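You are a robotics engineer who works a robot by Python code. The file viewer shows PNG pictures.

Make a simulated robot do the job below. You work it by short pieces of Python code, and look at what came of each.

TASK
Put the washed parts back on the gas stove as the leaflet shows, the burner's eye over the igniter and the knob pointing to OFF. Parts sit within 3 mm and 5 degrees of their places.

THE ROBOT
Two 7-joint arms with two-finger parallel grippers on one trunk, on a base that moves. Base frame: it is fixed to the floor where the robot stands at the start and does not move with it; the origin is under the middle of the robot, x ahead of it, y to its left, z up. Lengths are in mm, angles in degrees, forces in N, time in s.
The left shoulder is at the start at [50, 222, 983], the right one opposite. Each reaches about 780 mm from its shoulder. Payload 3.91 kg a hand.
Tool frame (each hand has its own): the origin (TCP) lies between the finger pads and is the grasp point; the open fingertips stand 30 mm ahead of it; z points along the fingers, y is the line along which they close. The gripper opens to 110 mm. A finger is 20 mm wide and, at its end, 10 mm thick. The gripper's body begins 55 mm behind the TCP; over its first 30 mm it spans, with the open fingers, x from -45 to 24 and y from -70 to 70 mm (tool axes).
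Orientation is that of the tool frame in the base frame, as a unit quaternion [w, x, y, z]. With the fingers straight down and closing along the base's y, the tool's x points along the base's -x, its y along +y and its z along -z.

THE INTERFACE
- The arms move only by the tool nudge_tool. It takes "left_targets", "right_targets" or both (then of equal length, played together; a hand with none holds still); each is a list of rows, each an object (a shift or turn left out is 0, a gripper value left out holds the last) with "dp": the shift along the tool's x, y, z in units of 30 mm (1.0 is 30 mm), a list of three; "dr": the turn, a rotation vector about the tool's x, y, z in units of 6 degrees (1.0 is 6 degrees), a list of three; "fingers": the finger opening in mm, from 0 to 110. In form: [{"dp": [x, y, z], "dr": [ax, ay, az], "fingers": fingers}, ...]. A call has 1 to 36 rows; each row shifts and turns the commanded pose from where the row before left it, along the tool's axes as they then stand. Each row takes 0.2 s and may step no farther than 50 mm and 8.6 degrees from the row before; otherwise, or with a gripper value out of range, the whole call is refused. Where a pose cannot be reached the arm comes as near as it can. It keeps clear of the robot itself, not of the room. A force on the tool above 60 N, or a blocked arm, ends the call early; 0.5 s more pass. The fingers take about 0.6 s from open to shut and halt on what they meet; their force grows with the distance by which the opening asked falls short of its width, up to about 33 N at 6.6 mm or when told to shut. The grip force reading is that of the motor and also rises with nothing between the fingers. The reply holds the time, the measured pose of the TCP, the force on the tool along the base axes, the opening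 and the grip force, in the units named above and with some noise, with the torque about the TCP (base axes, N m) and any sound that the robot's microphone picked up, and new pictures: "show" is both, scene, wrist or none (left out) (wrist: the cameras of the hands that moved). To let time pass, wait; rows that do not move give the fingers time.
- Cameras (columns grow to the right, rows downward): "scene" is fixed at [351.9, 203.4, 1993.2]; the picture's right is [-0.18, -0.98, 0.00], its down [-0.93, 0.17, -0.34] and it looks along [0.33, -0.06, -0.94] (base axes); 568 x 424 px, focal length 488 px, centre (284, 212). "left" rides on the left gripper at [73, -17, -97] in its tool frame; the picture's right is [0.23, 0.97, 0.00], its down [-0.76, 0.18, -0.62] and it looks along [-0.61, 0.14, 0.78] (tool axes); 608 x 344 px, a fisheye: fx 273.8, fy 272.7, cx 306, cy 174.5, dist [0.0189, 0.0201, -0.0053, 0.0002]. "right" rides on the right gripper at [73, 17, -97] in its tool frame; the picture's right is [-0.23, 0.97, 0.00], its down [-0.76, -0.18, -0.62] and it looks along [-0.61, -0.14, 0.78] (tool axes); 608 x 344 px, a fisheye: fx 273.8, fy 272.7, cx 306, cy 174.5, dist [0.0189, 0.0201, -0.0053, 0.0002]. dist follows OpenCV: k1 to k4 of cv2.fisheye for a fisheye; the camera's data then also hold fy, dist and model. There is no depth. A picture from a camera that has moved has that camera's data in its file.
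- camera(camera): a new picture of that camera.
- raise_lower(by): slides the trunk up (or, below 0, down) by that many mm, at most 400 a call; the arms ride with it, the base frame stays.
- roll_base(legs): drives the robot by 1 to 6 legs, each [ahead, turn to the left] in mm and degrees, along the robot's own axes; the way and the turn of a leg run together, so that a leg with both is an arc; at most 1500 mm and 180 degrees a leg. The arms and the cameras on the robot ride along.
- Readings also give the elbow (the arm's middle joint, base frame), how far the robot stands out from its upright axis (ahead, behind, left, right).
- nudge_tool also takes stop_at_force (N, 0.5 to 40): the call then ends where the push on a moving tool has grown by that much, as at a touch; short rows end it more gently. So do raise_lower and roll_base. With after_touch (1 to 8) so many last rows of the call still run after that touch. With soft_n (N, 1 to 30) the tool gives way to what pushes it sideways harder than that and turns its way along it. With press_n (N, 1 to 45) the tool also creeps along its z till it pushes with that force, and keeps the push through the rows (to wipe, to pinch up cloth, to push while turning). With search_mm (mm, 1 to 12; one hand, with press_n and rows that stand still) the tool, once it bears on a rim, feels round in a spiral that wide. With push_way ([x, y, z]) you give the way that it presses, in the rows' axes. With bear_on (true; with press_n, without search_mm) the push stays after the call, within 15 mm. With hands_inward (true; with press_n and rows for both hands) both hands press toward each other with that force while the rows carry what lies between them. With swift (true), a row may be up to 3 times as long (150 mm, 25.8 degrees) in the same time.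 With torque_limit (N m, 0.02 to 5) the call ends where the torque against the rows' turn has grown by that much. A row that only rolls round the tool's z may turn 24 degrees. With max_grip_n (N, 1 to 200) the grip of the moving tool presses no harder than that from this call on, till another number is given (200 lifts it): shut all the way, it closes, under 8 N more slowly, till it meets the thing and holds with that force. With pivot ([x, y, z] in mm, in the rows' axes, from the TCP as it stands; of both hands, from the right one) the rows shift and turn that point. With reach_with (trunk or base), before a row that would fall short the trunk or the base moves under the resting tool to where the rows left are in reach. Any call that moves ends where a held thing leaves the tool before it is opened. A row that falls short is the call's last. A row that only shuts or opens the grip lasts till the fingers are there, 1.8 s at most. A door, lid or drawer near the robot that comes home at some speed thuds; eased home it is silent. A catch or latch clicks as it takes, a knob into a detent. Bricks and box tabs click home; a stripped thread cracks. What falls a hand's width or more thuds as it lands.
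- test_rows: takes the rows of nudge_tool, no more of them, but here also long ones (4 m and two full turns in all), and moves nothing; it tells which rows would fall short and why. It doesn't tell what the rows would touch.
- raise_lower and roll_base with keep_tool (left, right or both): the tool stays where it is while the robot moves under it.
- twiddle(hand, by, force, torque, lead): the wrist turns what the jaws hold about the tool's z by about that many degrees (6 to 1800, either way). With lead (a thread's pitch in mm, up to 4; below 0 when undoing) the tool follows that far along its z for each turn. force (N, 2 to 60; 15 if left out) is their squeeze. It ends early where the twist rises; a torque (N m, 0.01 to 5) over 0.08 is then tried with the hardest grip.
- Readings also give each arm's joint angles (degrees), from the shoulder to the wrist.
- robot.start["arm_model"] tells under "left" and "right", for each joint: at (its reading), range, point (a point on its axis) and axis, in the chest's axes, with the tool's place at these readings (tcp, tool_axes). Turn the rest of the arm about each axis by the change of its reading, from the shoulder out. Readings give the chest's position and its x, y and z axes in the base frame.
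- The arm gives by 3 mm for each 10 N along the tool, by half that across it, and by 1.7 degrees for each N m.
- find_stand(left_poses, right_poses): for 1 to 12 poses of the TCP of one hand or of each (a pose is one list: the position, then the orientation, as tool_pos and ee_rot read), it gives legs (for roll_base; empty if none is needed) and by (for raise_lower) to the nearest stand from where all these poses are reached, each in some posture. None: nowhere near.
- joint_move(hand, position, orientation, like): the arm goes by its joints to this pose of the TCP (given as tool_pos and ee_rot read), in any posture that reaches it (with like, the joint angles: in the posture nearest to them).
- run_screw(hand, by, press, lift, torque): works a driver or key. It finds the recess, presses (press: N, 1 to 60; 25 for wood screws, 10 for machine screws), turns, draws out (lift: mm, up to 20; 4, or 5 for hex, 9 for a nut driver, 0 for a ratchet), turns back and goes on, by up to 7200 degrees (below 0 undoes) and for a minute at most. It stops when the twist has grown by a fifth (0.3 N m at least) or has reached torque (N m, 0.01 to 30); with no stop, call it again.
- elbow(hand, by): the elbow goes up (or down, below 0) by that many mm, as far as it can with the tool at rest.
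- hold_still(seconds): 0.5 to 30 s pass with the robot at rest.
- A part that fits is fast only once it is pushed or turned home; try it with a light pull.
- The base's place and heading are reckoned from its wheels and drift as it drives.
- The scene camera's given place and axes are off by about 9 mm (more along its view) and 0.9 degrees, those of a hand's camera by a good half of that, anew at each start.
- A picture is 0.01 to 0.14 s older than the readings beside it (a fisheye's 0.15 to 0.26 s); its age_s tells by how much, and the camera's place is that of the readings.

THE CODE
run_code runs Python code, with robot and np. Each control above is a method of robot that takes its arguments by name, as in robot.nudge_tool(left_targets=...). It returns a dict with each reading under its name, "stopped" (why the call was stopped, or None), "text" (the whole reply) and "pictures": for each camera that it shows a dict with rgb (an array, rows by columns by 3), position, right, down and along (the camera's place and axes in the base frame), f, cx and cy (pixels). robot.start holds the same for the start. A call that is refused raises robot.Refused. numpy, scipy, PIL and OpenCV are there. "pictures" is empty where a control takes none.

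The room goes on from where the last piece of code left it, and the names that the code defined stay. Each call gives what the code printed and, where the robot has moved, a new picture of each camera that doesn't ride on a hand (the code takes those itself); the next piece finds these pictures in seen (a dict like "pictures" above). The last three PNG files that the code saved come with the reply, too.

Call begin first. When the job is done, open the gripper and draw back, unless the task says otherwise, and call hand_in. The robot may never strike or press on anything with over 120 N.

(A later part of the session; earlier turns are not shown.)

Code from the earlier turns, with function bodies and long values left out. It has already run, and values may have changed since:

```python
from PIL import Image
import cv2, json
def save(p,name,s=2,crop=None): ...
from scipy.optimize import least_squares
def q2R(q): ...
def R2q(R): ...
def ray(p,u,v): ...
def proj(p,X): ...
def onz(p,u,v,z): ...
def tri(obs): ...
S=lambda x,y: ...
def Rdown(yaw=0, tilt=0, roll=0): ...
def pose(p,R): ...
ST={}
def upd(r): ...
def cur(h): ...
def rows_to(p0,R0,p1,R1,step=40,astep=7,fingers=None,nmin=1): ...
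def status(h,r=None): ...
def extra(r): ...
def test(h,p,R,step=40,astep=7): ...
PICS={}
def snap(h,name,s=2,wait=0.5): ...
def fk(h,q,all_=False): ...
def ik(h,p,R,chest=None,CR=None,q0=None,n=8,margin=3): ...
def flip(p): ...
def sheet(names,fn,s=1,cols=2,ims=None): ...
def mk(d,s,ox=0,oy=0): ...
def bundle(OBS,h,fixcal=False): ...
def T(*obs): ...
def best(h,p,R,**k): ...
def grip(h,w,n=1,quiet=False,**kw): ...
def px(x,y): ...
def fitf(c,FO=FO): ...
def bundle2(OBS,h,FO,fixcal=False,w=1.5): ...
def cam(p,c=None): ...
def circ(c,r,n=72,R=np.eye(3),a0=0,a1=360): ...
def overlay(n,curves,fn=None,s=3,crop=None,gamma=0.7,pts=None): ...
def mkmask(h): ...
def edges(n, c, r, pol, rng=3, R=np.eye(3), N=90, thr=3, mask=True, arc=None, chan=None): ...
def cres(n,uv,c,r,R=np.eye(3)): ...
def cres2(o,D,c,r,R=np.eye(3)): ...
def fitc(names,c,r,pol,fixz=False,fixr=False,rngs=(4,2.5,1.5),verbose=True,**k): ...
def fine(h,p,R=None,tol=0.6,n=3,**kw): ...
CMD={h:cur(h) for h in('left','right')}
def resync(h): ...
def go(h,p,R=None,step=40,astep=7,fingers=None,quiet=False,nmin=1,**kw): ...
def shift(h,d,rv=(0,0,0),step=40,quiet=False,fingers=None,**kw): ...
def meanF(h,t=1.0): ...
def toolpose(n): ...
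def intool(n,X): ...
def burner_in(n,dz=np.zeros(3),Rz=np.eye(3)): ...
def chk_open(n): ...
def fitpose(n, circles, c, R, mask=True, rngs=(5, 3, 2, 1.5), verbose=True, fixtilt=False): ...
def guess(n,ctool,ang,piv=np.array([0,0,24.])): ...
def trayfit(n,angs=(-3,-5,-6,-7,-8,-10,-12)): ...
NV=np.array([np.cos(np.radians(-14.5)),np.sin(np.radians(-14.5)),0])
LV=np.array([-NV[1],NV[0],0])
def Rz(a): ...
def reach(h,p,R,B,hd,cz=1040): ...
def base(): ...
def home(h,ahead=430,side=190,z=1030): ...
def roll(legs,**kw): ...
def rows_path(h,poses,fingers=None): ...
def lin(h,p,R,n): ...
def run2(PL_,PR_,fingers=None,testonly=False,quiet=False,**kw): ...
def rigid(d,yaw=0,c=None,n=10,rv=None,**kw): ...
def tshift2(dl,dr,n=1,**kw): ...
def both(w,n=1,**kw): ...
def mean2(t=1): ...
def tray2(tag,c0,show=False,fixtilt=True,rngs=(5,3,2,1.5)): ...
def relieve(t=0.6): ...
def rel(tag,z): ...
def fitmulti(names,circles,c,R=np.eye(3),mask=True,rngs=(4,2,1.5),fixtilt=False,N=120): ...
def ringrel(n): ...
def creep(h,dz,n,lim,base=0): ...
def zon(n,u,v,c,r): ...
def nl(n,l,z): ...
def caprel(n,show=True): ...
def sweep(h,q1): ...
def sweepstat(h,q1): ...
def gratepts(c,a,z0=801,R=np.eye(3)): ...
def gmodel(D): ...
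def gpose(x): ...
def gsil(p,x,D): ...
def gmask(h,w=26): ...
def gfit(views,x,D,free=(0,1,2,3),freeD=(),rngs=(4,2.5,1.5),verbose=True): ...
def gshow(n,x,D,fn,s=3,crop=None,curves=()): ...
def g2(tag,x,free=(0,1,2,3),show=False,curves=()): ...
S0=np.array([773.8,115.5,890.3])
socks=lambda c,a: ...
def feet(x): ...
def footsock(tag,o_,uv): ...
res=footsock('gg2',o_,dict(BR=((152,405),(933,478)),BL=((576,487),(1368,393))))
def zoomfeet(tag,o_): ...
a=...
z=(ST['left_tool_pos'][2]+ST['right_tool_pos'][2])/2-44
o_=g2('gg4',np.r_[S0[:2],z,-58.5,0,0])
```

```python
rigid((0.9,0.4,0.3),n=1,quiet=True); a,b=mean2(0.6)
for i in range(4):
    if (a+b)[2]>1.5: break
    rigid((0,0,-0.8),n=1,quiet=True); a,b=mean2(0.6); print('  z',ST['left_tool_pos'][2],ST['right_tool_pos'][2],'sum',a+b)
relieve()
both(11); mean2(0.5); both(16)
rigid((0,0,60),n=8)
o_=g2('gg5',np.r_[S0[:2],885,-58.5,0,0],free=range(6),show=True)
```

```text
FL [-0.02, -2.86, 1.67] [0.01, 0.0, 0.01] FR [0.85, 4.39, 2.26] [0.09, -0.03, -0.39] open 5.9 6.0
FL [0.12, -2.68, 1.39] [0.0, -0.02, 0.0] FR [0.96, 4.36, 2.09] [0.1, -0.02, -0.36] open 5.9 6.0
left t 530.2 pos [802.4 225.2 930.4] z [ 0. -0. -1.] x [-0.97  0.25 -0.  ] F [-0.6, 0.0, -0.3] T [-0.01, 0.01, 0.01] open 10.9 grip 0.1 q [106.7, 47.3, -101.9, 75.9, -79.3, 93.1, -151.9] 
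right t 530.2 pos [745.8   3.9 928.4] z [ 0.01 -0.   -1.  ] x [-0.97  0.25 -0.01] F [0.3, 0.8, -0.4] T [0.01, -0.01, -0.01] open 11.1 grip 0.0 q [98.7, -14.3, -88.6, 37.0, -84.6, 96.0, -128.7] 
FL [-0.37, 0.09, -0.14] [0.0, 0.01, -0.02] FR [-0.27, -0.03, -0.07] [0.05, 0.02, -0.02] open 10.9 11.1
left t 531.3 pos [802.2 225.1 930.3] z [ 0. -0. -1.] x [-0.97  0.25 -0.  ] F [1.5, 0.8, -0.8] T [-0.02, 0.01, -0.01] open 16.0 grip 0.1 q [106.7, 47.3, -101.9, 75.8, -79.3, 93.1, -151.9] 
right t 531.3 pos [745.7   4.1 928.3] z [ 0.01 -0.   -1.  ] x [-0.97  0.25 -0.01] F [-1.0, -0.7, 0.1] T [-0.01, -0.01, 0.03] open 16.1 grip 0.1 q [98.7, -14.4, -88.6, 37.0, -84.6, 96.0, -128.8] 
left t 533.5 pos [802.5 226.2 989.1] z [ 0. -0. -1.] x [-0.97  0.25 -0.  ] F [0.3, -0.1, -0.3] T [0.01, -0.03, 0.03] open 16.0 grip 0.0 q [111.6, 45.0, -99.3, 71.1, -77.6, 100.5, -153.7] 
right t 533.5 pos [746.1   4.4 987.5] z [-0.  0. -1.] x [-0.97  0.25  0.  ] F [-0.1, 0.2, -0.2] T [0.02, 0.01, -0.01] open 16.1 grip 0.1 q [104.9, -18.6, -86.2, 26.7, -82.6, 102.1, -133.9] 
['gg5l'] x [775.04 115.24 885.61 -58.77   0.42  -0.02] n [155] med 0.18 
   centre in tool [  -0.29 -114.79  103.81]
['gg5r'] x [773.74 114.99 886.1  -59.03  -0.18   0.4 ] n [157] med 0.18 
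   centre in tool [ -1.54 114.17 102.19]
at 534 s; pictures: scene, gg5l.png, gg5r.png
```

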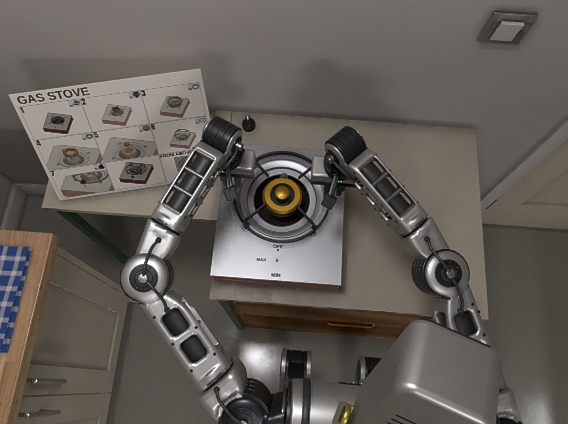

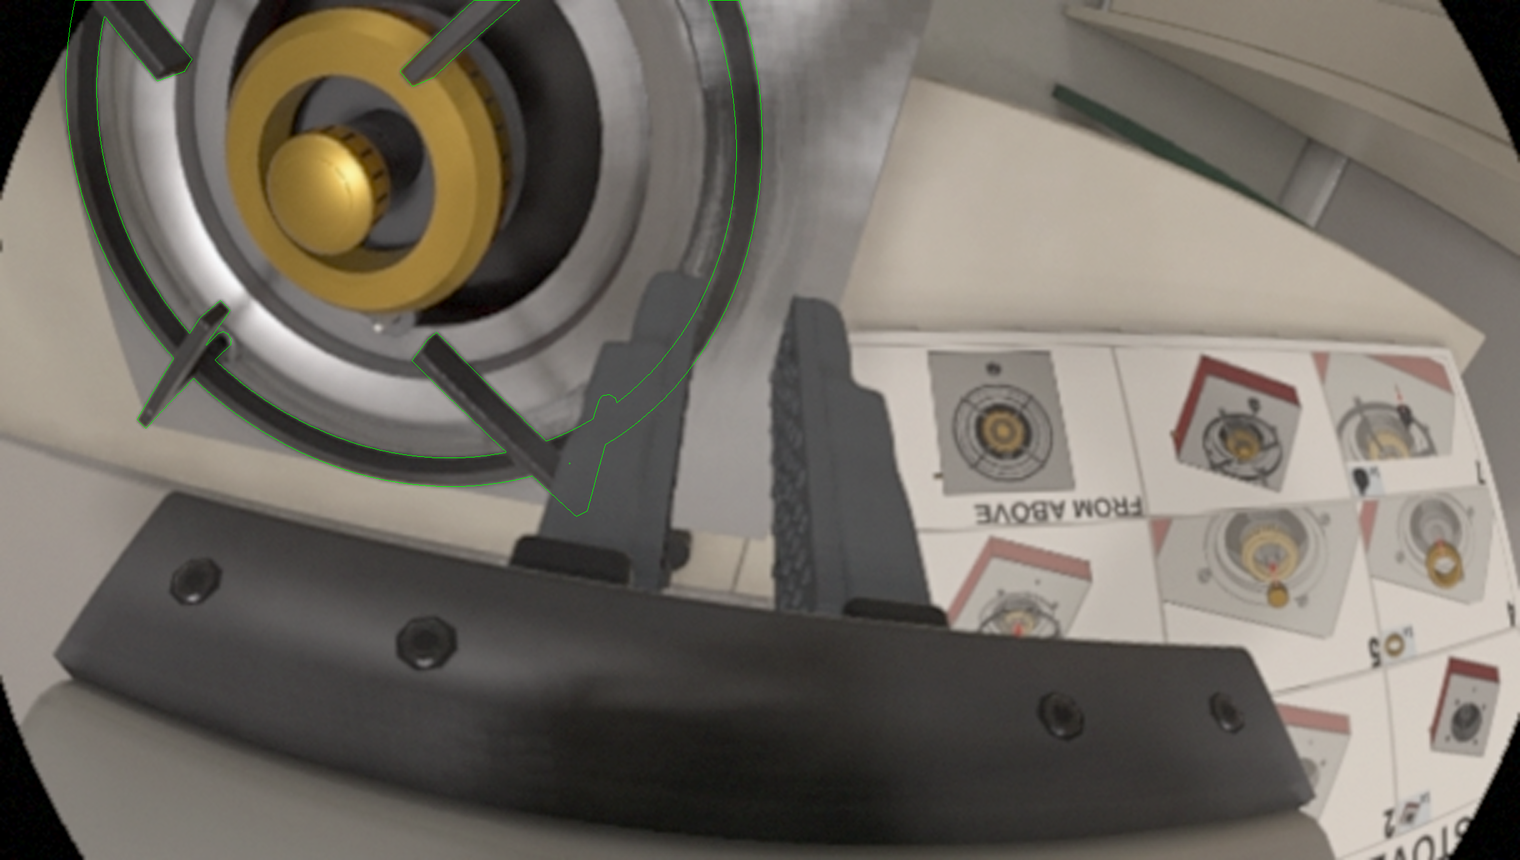

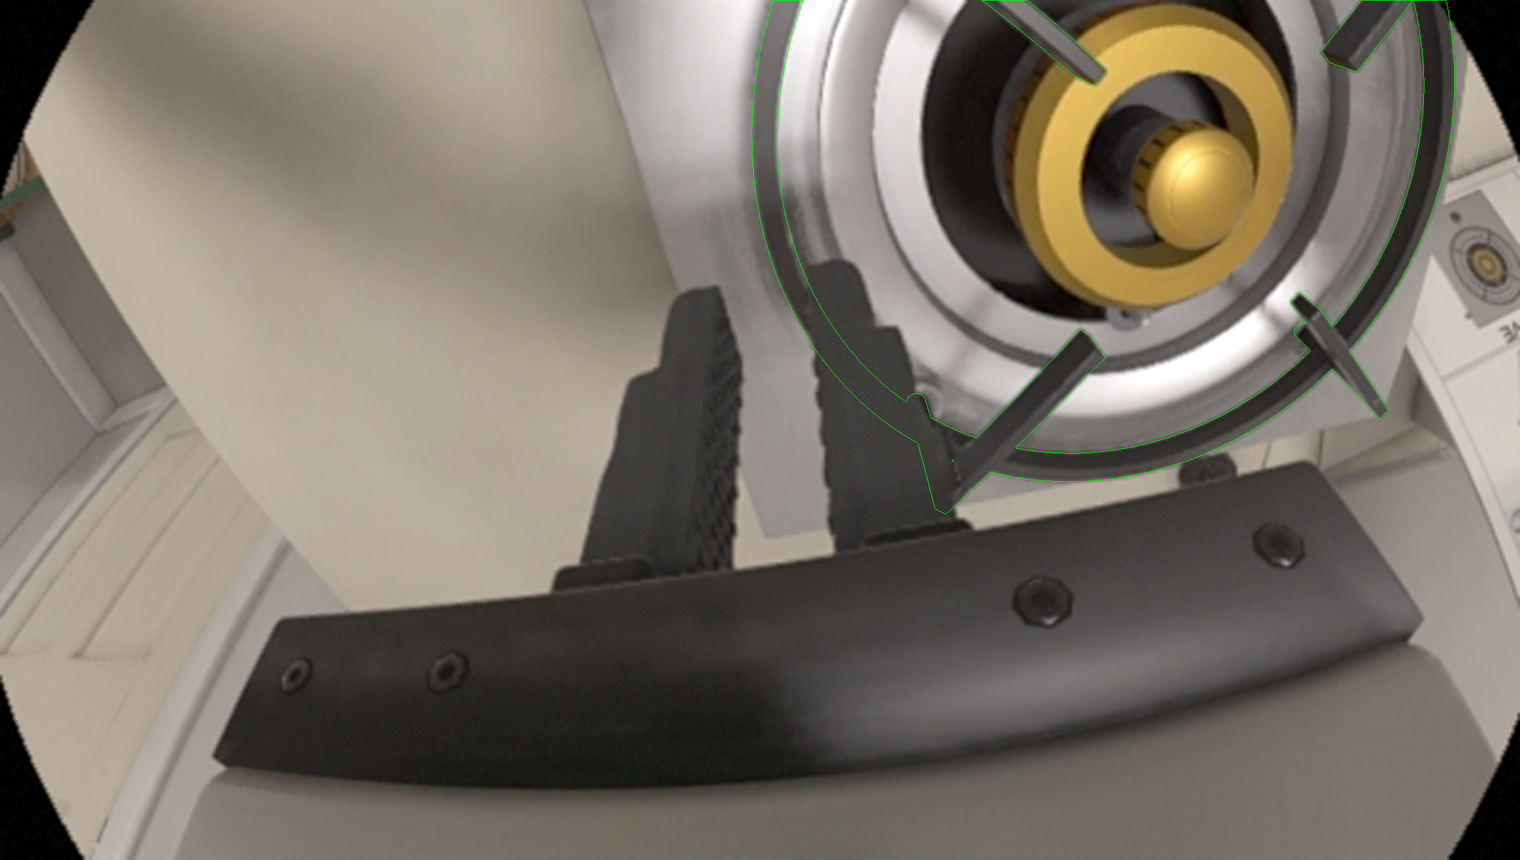

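```python
SA=-13.6
go('right',(700,-120,1010),Rdown(-20),fingers=110,quiet=True); go('right',(560,-380,990),Rdown(-25,0))
ST0=S0*(1,1,0)+Rz(SA)@np.array([-153.6,0,0]); print(ST0)
go('left',(700,200,1010),Rdown(SA,0,-45),fingers=40,quiet=True)
R=Rdown(SA,0,-90); p=ST0-R[:,0]*35-NV*12
go('left',p+(0,0,1000),R,quiet=True); go('left',p+(0,0,935),R,step=12,stop_at_force=3); snap('left','ls3',s=2)
u=proj(cam('ls3'),ST0+(0,0,893)).astype(int); overlay('ls3',[],'a.png',s=14,crop=(u[0]-35,u[1]-30,u[0]+35,u[1]+30));
```

```text
right t 537.2 pos [ 559.9 -380.1  988.3] z [ 0. -0. -1.] x [-0.91  0.42 -0.  ] F [0.4, 0.3, -0.2] T [-0.01, 0.0, 0.01] open 109.7 grip 0.1 q [105.9, 61.1, -85.8, 93.6, -80.9, 107.3, -135.7] 
[624.51 151.62   0.  ]
left t 544.0 pos [620.4 188.3 935.6] z [-0.  0. -1.] x [-0.24 -0.97  0.  ] F [-0.2, -0.2, -0.7] T [0.02, 0.02, -0.02] open 39.8 grip 0.1 q [119.1, 59.9, -106.1, 122.3, -72.8, 90.3, -28.7]
at 545 s; pictures: scene, ls3.png, a.png
```

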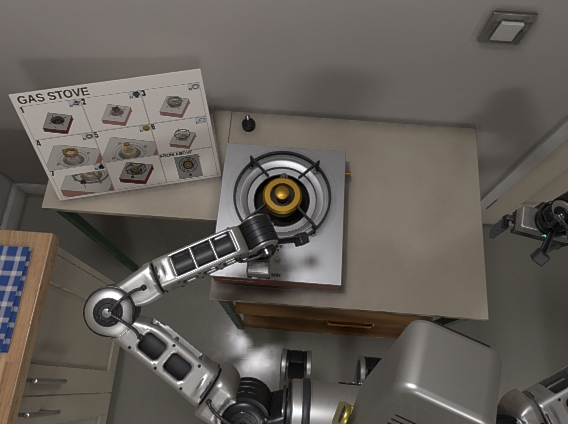

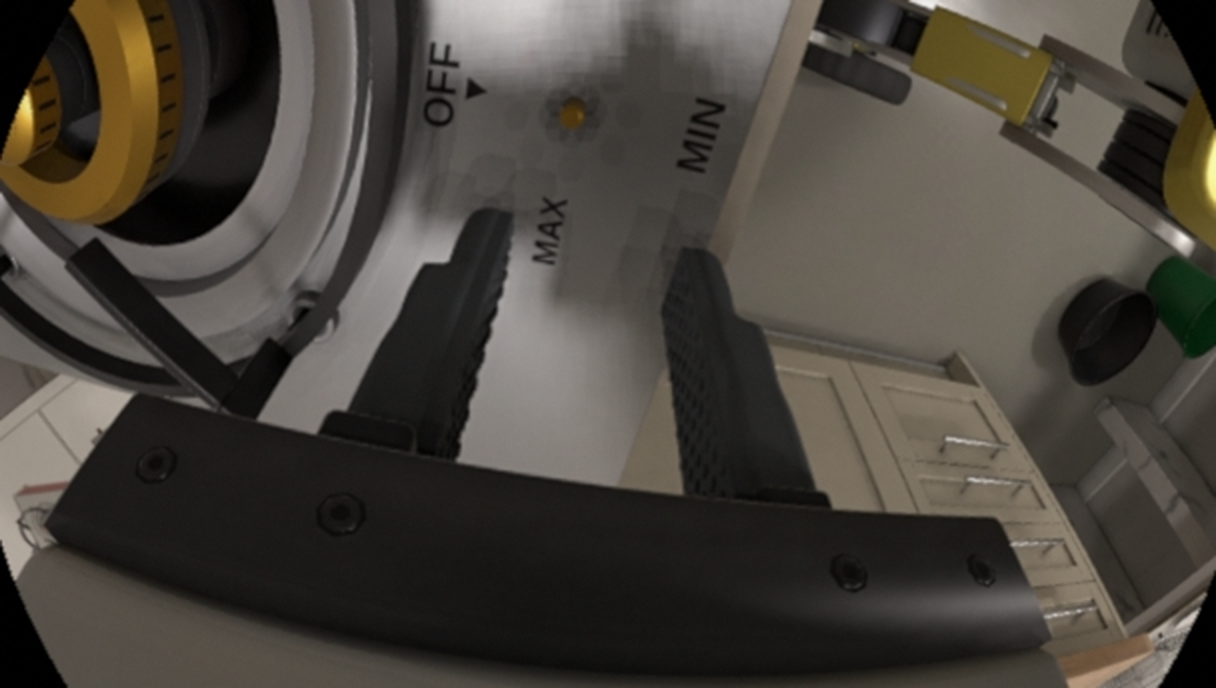

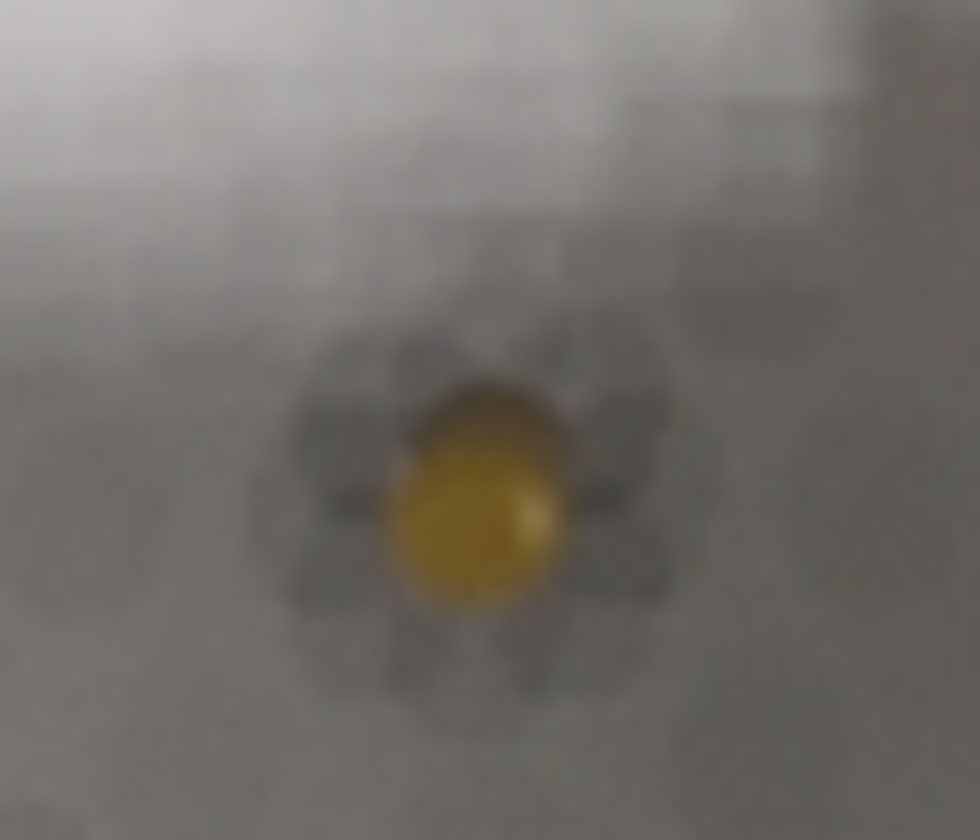

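```python
go('left',CMD['left'][0]*(1,1,0)+(0,0,1010),step=20,quiet=True)
go('left',nl(660,520,1020),Rdown(15,12,0),fingers=60)
print(ST['left_elbow'])
roll([[0,-43]])
R=Rdown(-14.5,20,0); test('left',nl(930,425,980),R)
print(best('left',nl(962,425,848),Rdown(-14.5,14,0),n=1))
```

```text
left t 547.9 pos [ 770.   337.9 1019.7] z [ 0.2   0.05 -0.98] x [-0.95 -0.25 -0.21] F [-0.7, -0.6, -0.3] T [0.02, 0.01, -0.01] open 59.7 grip 0.0 q [123.2, 65.4, -103.1, 88.8, -86.4, 100.2, -128.9] 
[504.8, 487.3, 1117.8]
base [217.9  53.8] -57.4 n,l 197.5 106.6 chest z 1042.0 None
every row is in reach
[(16.8, [109.0, 86.0, -115.0, 51.0, -90.0, 71.0, -169.0])]
at 550 s; pictures: scene
```

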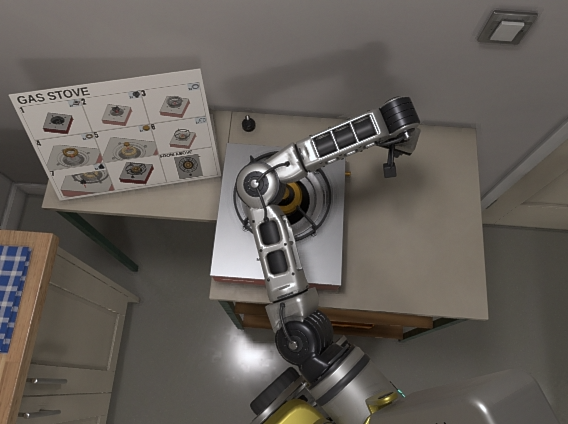

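```python
go('left',nl(880,300,1030),Rdown(5,16,0),quiet=True)
go('left',nl(930,425,985),Rdown(-5,18,0)); snap('left','ln0',s=0); print(ST['left_elbow'])
R=Rdown(-14.5,14,-60); test('left',nl(905,410,935),R)
go('left',nl(905,410,985),R); go('left',nl(905,410,945),R,step=10,stop_at_force=3); snap('left','ln1',s=0); print(ST['left_elbow'])
sheet(['ln0','ln1'],'a.png',1.5)
```

```text
left t 553.3 pos [1008.8  180.2  987.1] z [ 0.31 -0.03 -0.95] x [-0.95  0.08 -0.31] F [0.3, -0.1, 0.3] T [0.0, -0.01, -0.01] open 59.7 grip 0.0 q [124.2, 88.0, -96.3, 56.7, -110.7, 96.4, -163.5] 
[699.2, 271.6, 1055.9]
every row is in reach
left t 555.7 pos [979.5 169.3 984. ] z [ 0.23 -0.06 -0.97] x [-0.69 -0.72 -0.12] F [-0.8, -1.0, -0.6] T [0.04, 0.01, 0.01] open 59.7 grip 0.0 q [121.5, 90.4, -92.2, 62.6, -107.5, 102.1, -108.9] 
left t 557.8 pos [979.  168.5 943.5] z [ 0.23 -0.06 -0.97] x [-0.69 -0.72 -0.12] F [0.0, -0.1, -0.1] T [0.02, 0.0, 0.0] open 59.7 grip 0.0 q [116.8, 93.8, -95.4, 66.1, -103.9, 95.3, -107.2] 
[685.7, 292.4, 1041.1]
at 558 s; pictures: scene, a.png
```

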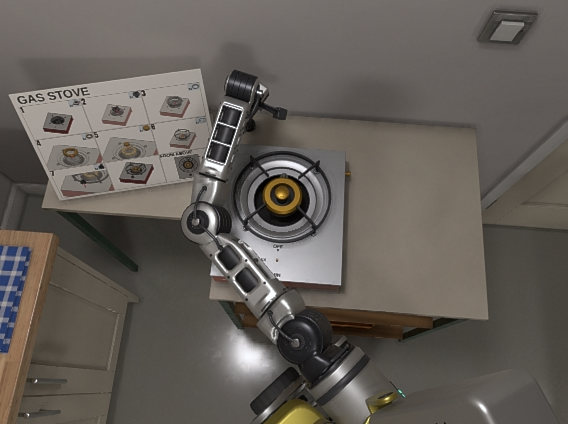

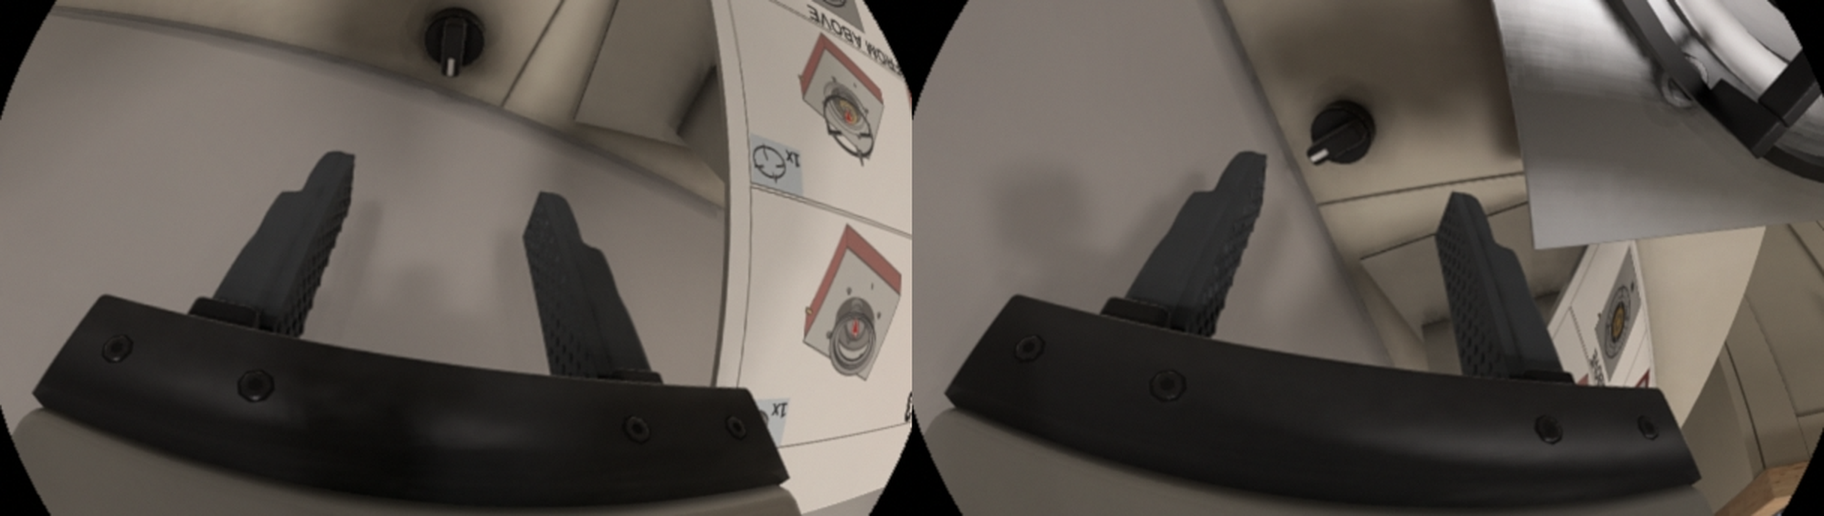

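```python
def NL(X): return np.array([X@NV,X@LV,X[2]]).round(1)
kt,e=T(('ln0',451,66,1.5,0,0),('ln1',1318,156,1.5,912,0)); print('mark',kt,NL(kt),e)
ims=[]
for n,u in(('ln0',(303,32)),('ln1',(287,88))):
    im=PICS[n]['rgb'][max(u[1]-32,0):max(u[1]-32,0)+64,u[0]-32:u[0]+32].astype(float); ims.append((np.clip(im/110,0,1)**.7*255).astype(np.uint8))
sheet(None,'a.png',13,2,ims)
snap('left','ln1b',s=0)
save(overlay('ln0',[],s=2.5,gamma=.6),'b.png',1); save(overlay('ln1',[],s=2.5,gamma=.6),'c.png',1)
```

```text
mark [1043.02  172.94  827.77] [966.5 428.6 827.8] [0.8 0.8]
at 559 s; pictures: scene, a.png, b.png, c.png
```

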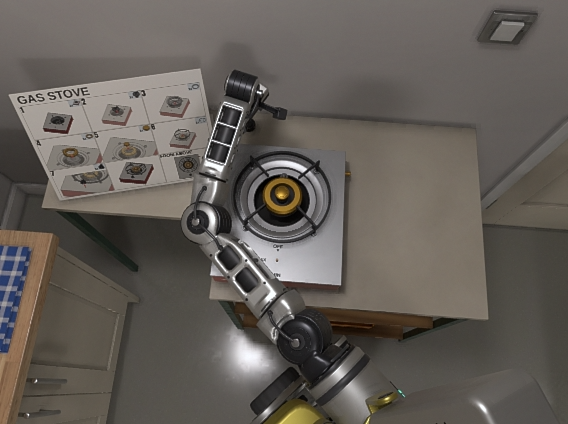

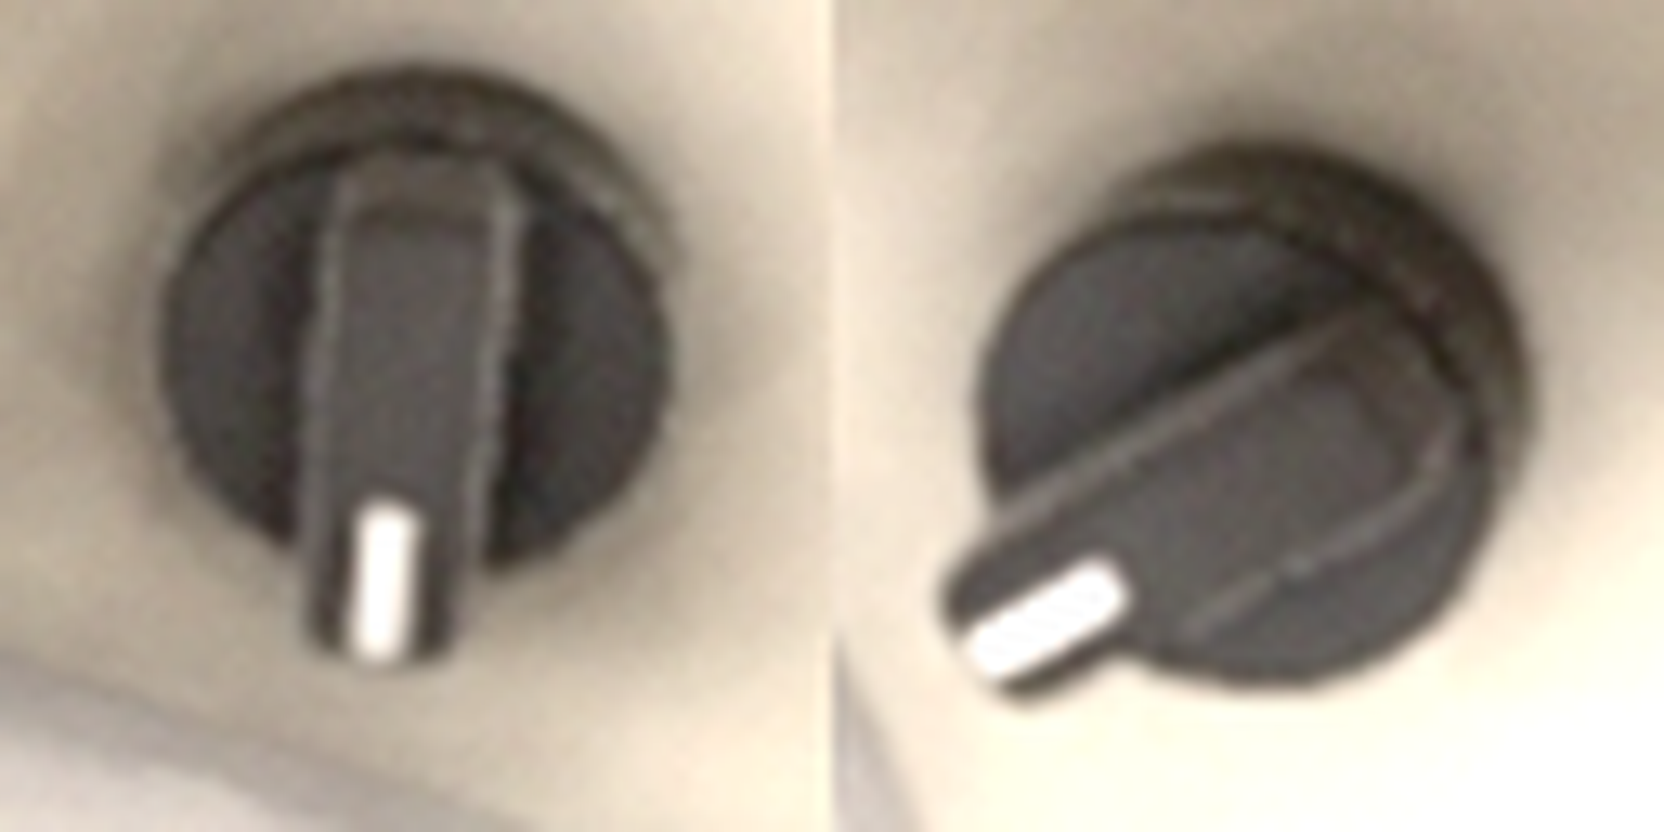

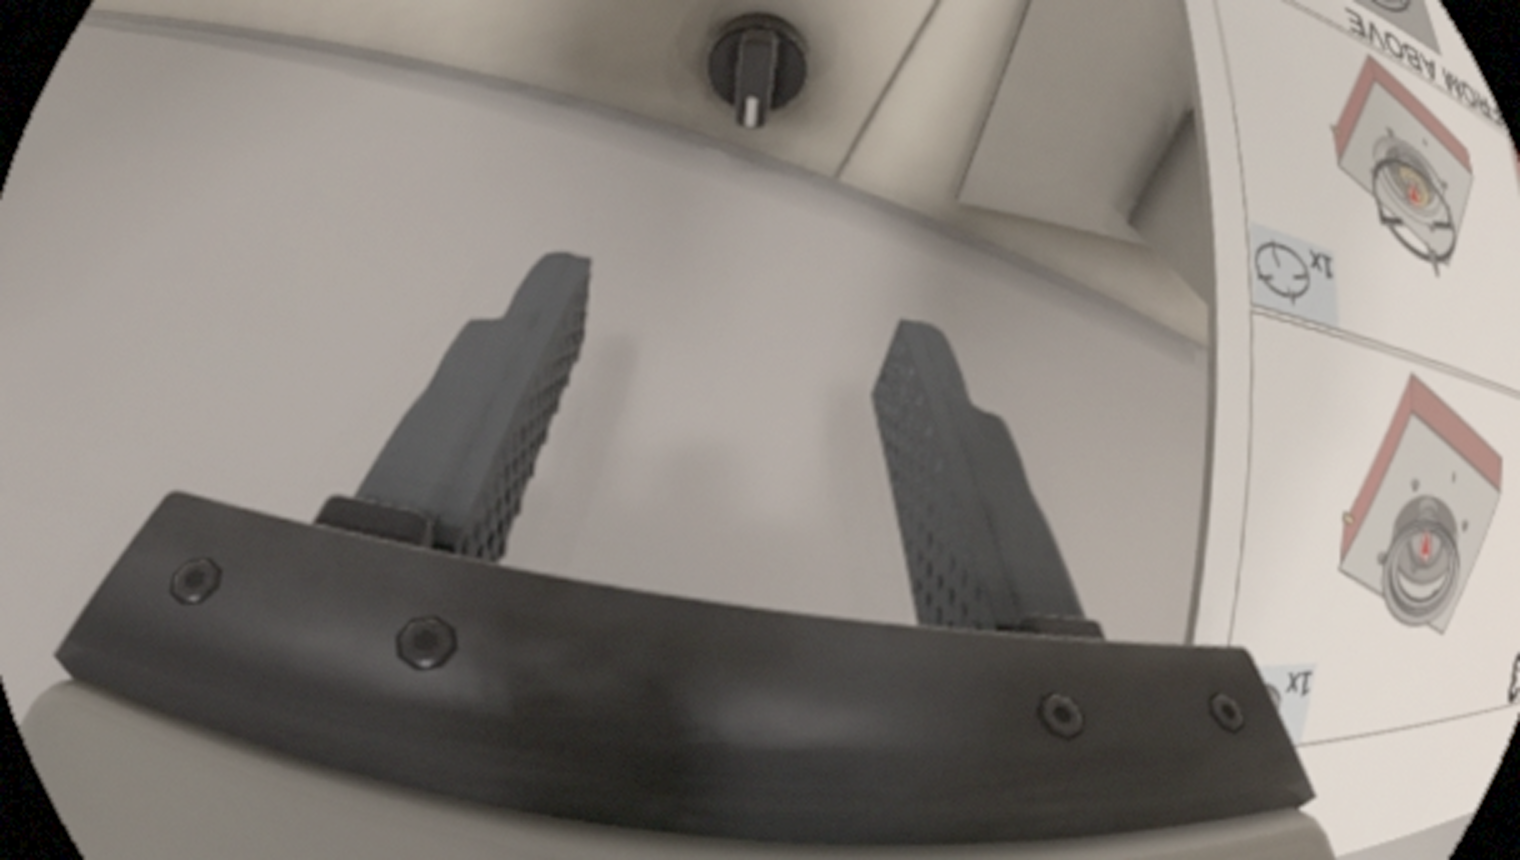

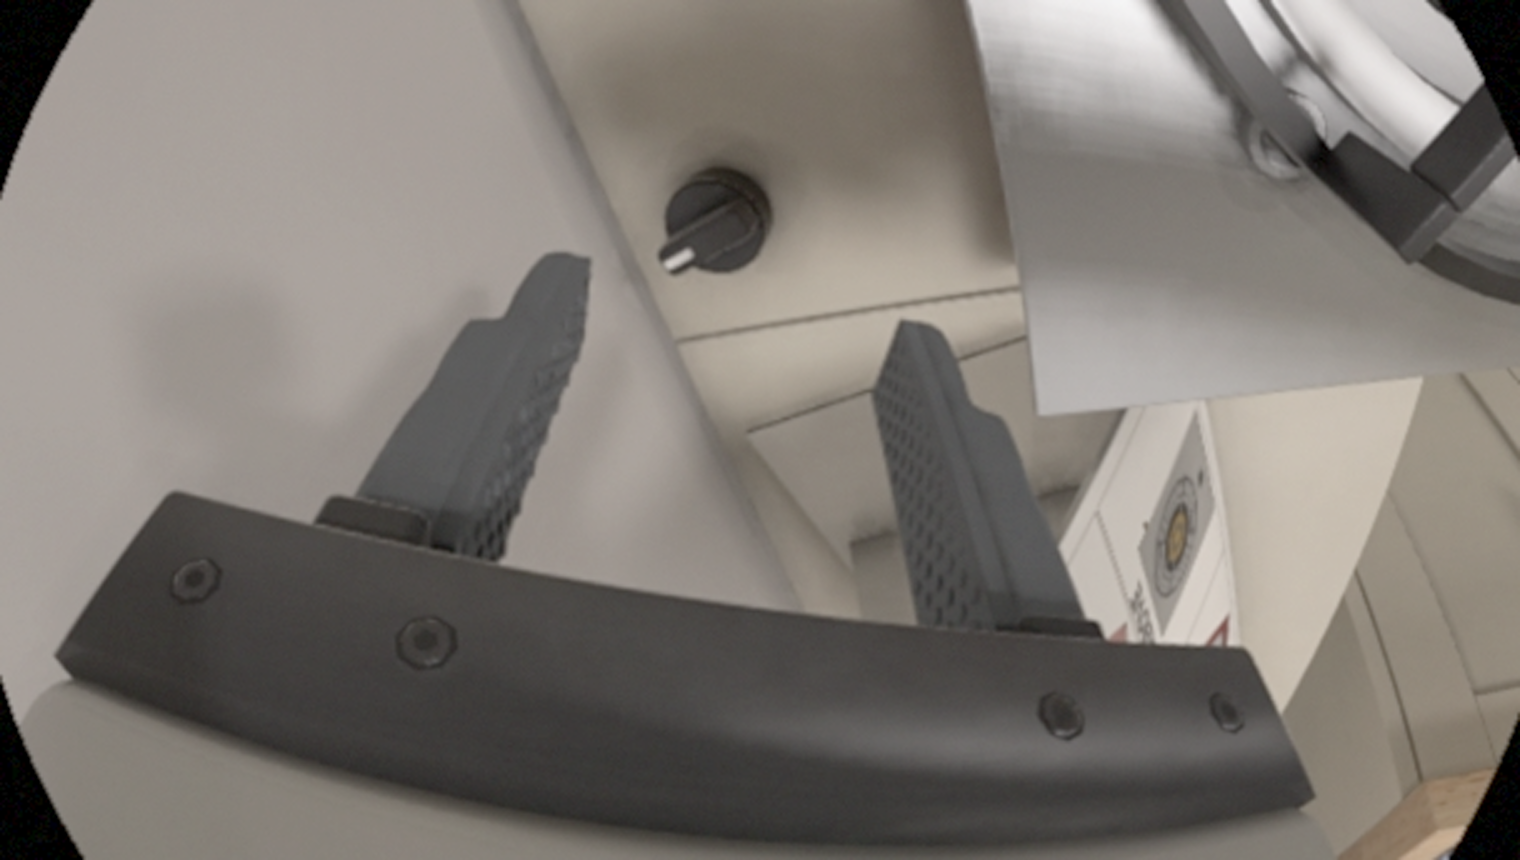

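```python
p=snap('left','ln2',s=2); p=snap('scene','sc9',s=2)
print(NL(CMD['left'][0]), ST['left_joint_angles'] if 'left_joint_angles' in ST else [k for k in ST])
for n in ['ln0','ln1','ln1b','ln2']:
    print(n,NL(toolpose(n)[0]),NL(cam(n)['position']),proj(cam(n),nl(953,427,828)))
```

```text
[905.2 409.4 944.5] ['stopped', 'time_s', 'left_tool_pos', 'left_ee_rot', 'left_ft_force', 'left_ft_torque', 'left_opening', 'left_grip_force', 'left_joint angles', 'left_elbow', 'right_tool_pos', 'right_ee_rot', 'right_ft_force', 'right_ft_torque', 'right_opening', 'right_grip_force', 'right_joint angles', 'right_elbow', 'trunk travel left (down, up)', 'robot x, y, heading', 'stands out', 'chest position', 'chest axes', 'arm_model', "right joints allow a turn about the tool's z of", 'left_mean force', 'right_mean force', 'taken', "left joints allow a turn about the tool's z of", 'stopped in row 5 (right hand)', 'stops so far', 'stopped in leg 1', 'stopped in row 3 (left hand)']
ln0 [930.6 425.4 987.8] [ 842.6  398.9 1052.7] [304.11  32.23]
ln1 [905.4 409.3 944.7] [ 861.2  346.4 1026.7] [284.73  99.  ]
ln1b [905.4 409.5 944.7] [ 861.2  346.5 1026.8] [284.73  98.88]
ln2 [905.4 409.4 944.7] [ 861.3  346.4 1026.8] [284.76  98.92]
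at 560 s; pictures: scene, ln2.png, sc9.png
```

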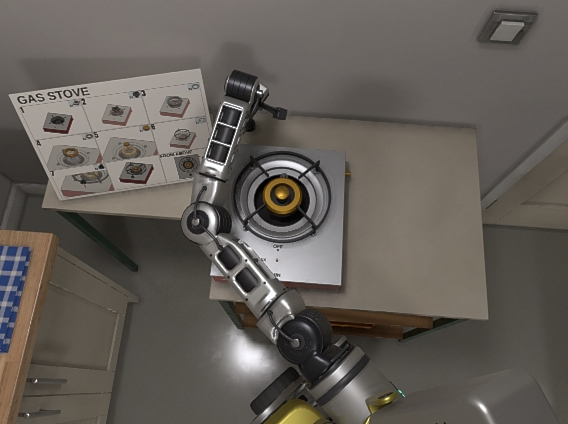

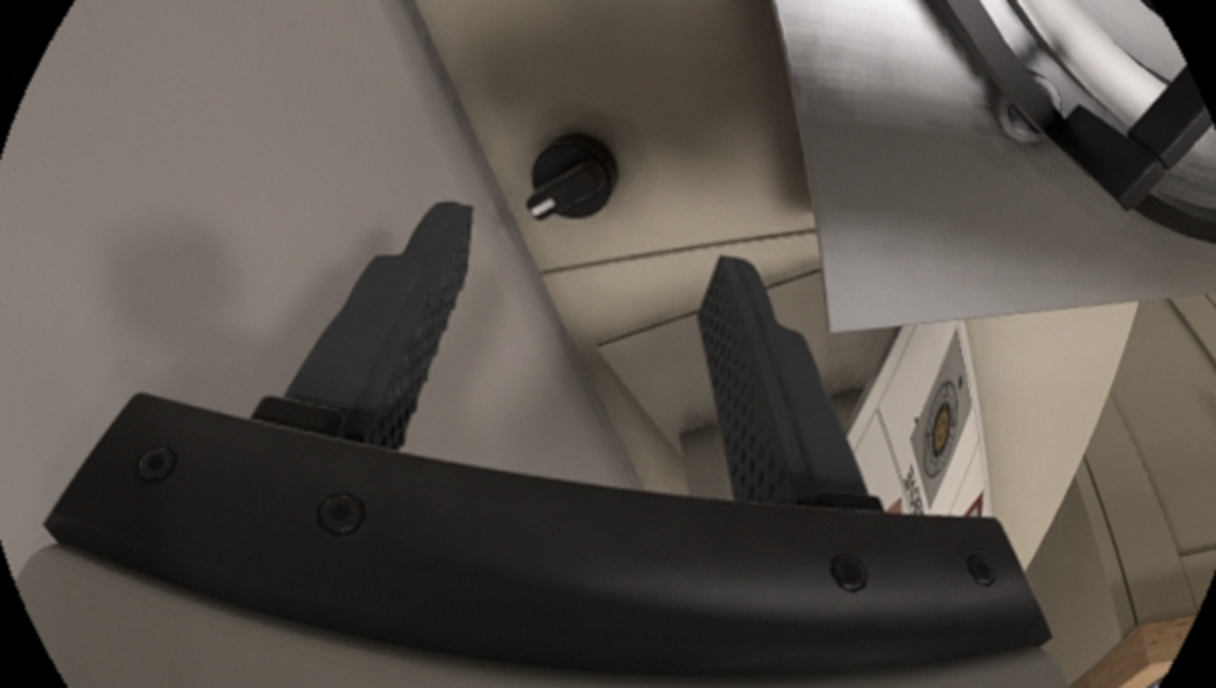

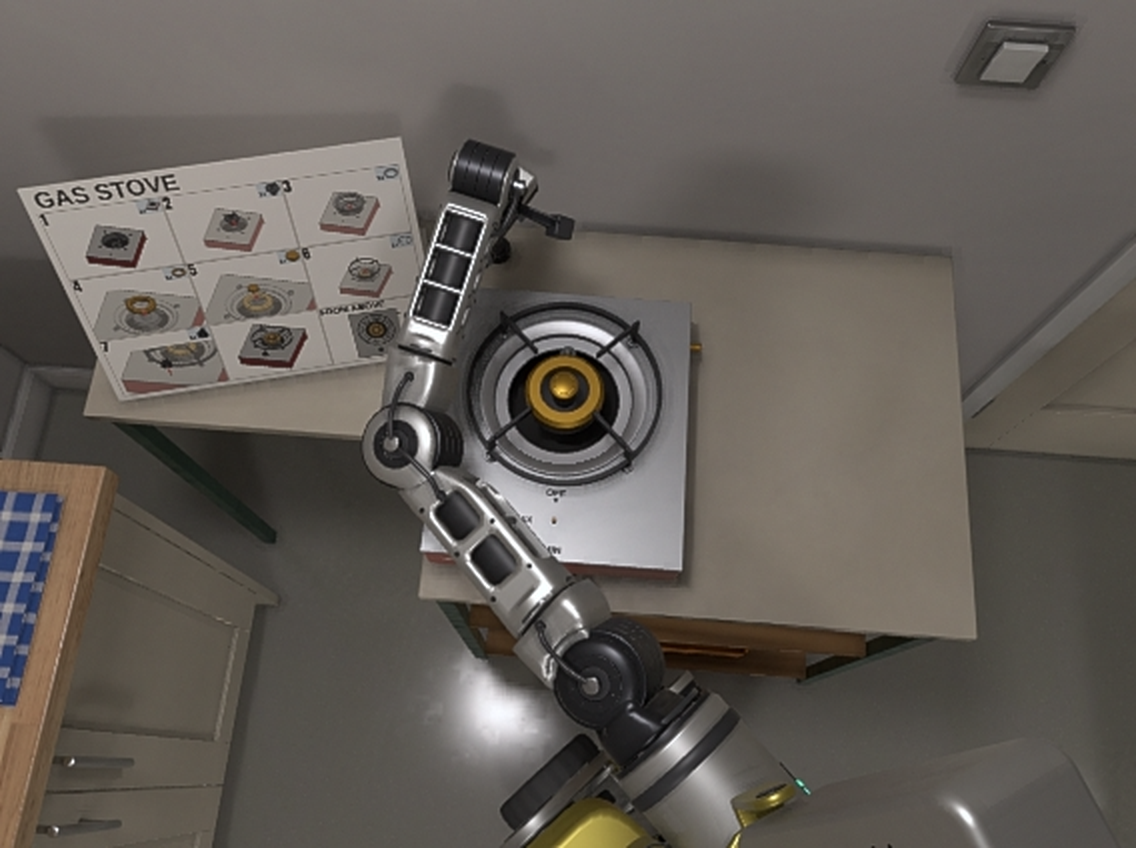

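```python
PICS['lnA']=dict(PICS['ln1b']); PICS['lnA']['rgb']=np.mean([PICS[n]['rgb'].astype(float) for n in ['ln1','ln1b','ln2']],0).astype(np.uint8)
def enh(n,crop,s,g=0.6,top=110):
    im=np.clip(PICS[n]['rgb'].astype(float)/top,0,1)**g*255
    return cv2.resize(im[crop[1]:crop[3],crop[0]:crop[2]].astype(np.uint8),None,fx=s,fy=s,interpolation=cv2.INTER_CUBIC)
a=enh('ln0',(271,0,335,64),12); b=enh('lnA',(255,56,319,120),12)
Image.fromarray(np.hstack([a,b])).save('k.png')
```

```text
at 560 s; pictures: k.png
```

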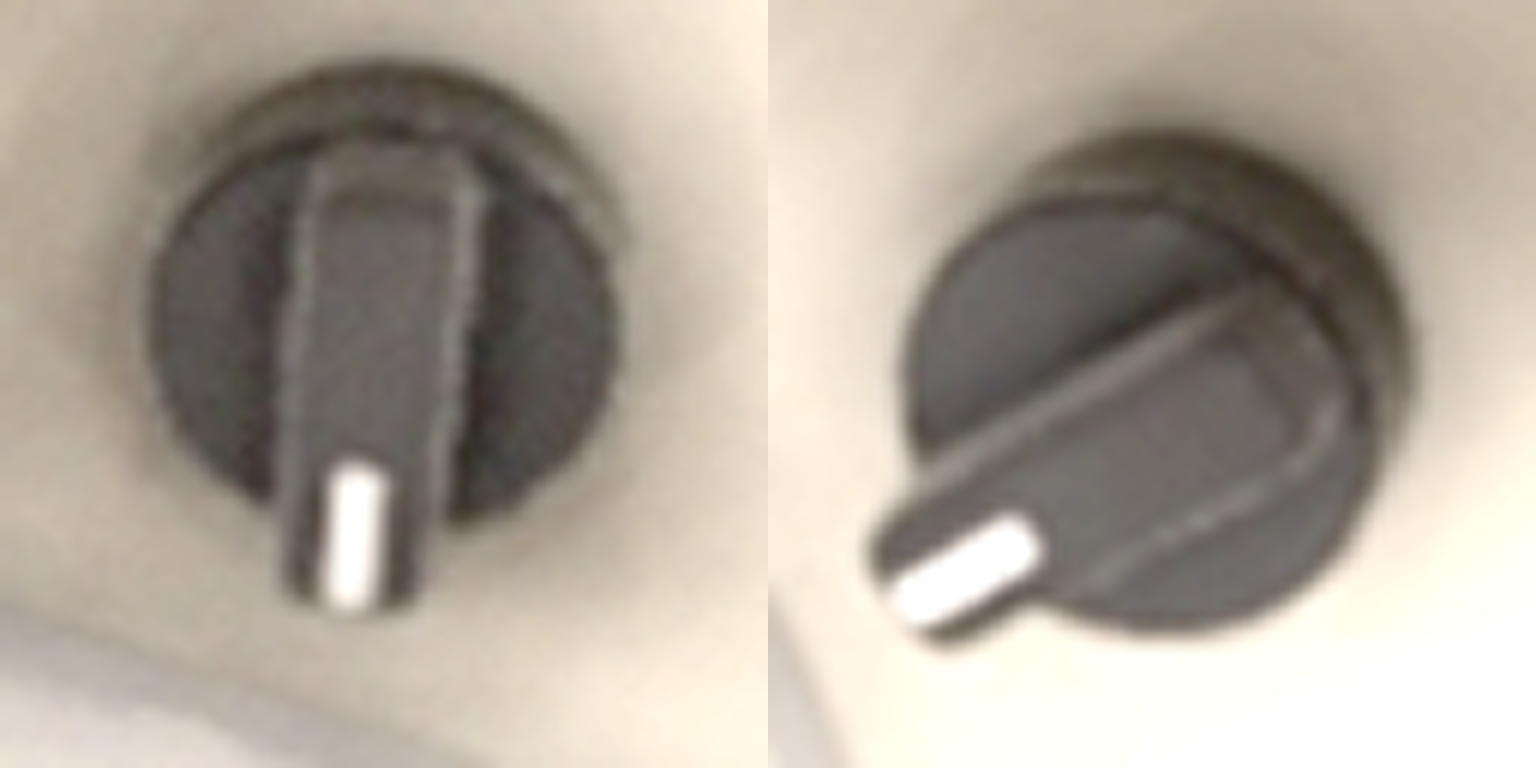

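```python
def KP(a,b): return T(('ln0',a[0],a[1],12,-271*12,0),('lnA',b[0],b[1],12,768-255*12,-56*12))
m1,e1=KP((358,463),(1030,532)); m2,e2=KP((350,612),(897,610)); r0,e3=KP((385,207),(1275,385))
for X,e in [(m1,e1),(m2,e2),(r0,e3)]: print(X.round(1),NL(X),e)
d=m2-r0; print('heading',np.degrees(np.arctan2(d[1],d[0])),np.linalg.norm(d))
# skirt top from hand-picked points
P0=[(150,320),(165,240),(230,165),(385,128),(540,180),(605,260),(618,330),(600,420),(540,485),(470,522),(260,508),(190,445),(160,390)]
P1=[(903,370),(920,290),(975,225),(1040,198),(1120,195),(1200,215),(1290,280),(1360,380),(1380,450),(1355,540),(1280,610),(1180,635),(1080,620),(1030,603),(915,450)]
def rays(n,P,s,ox,oy):
    p=cam(n); return p['position'],np.array([ray(p,(x-ox+.5)/s-.5,(y-oy+.5)/s-.5)[1] for x,y in P])
E=[rays('ln0',P0,12,-271*12,0),rays('lnA',P1,12,768-255*12,-56*12)]
s=least_squares(lambda x:np.concatenate([cres2(o,D,x[:3],x[3]) for o,D in E]),np.r_[nl(953,427,815),18])
print(s.x.round(2),NL(s.x[:3]),np.abs(s.fun).max())
KC=s.x[:3].copy(); KR=s.x[3]
B0=[(215,150),(290,85),(385,60),(480,80),(560,135),(615,215)]
B1=[(1030,180),(1090,140),(1170,130),(1260,152),(1340,210),(1395,290),(1415,360)]
E=[rays('ln0',B0,12,-271*12,0),rays('lnA',B1,12,768-255*12,-56*12)]
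s=least_squares(lambda x:np.concatenate([cres2(o,D,np.r_[KC[:2],x[0]],x[1]) for o,D in E]),[801,18]); print('bottom',s.x,np.abs(s.fun).max())
```

```text
[1036.4  172.2  828. ] [960.3 426.2 828. ] [0.3 0.3]
[1050.4  173.2  826.6] [973.6 430.6 826.6] [0.2 0.2]
[1016.   171.6  824.8] [940.7 420.5 824.8] [0.1 0.1]
heading 2.625782253409458 34.43264771066301
[1033.35  172.49  811.91   18.35] [957.2 425.7 811.9] 0.9880080135535159
bottom [797.89  18.09] 0.5653064609903681
at 560 s; pictures: none, as the robot has not moved
```

```python
edge=np.linspace(nl(810,480,801),nl(965,512,1060),40)
wall=np.linspace(nl(1005,250,801),nl(1005,600,801),40)
a=overlay('ln0',[edge,wall],s=2,gamma=0.6); b=overlay('lnA',[edge,wall],s=2,gamma=0.6)
Image.fromarray(np.vstack([a,b])).save('k.png')
overlay('sc9',[edge,wall],'k2.png',s=4,crop=(0,30,330,230))
```

```text
at 560 s; pictures: k.png, k2.png
```

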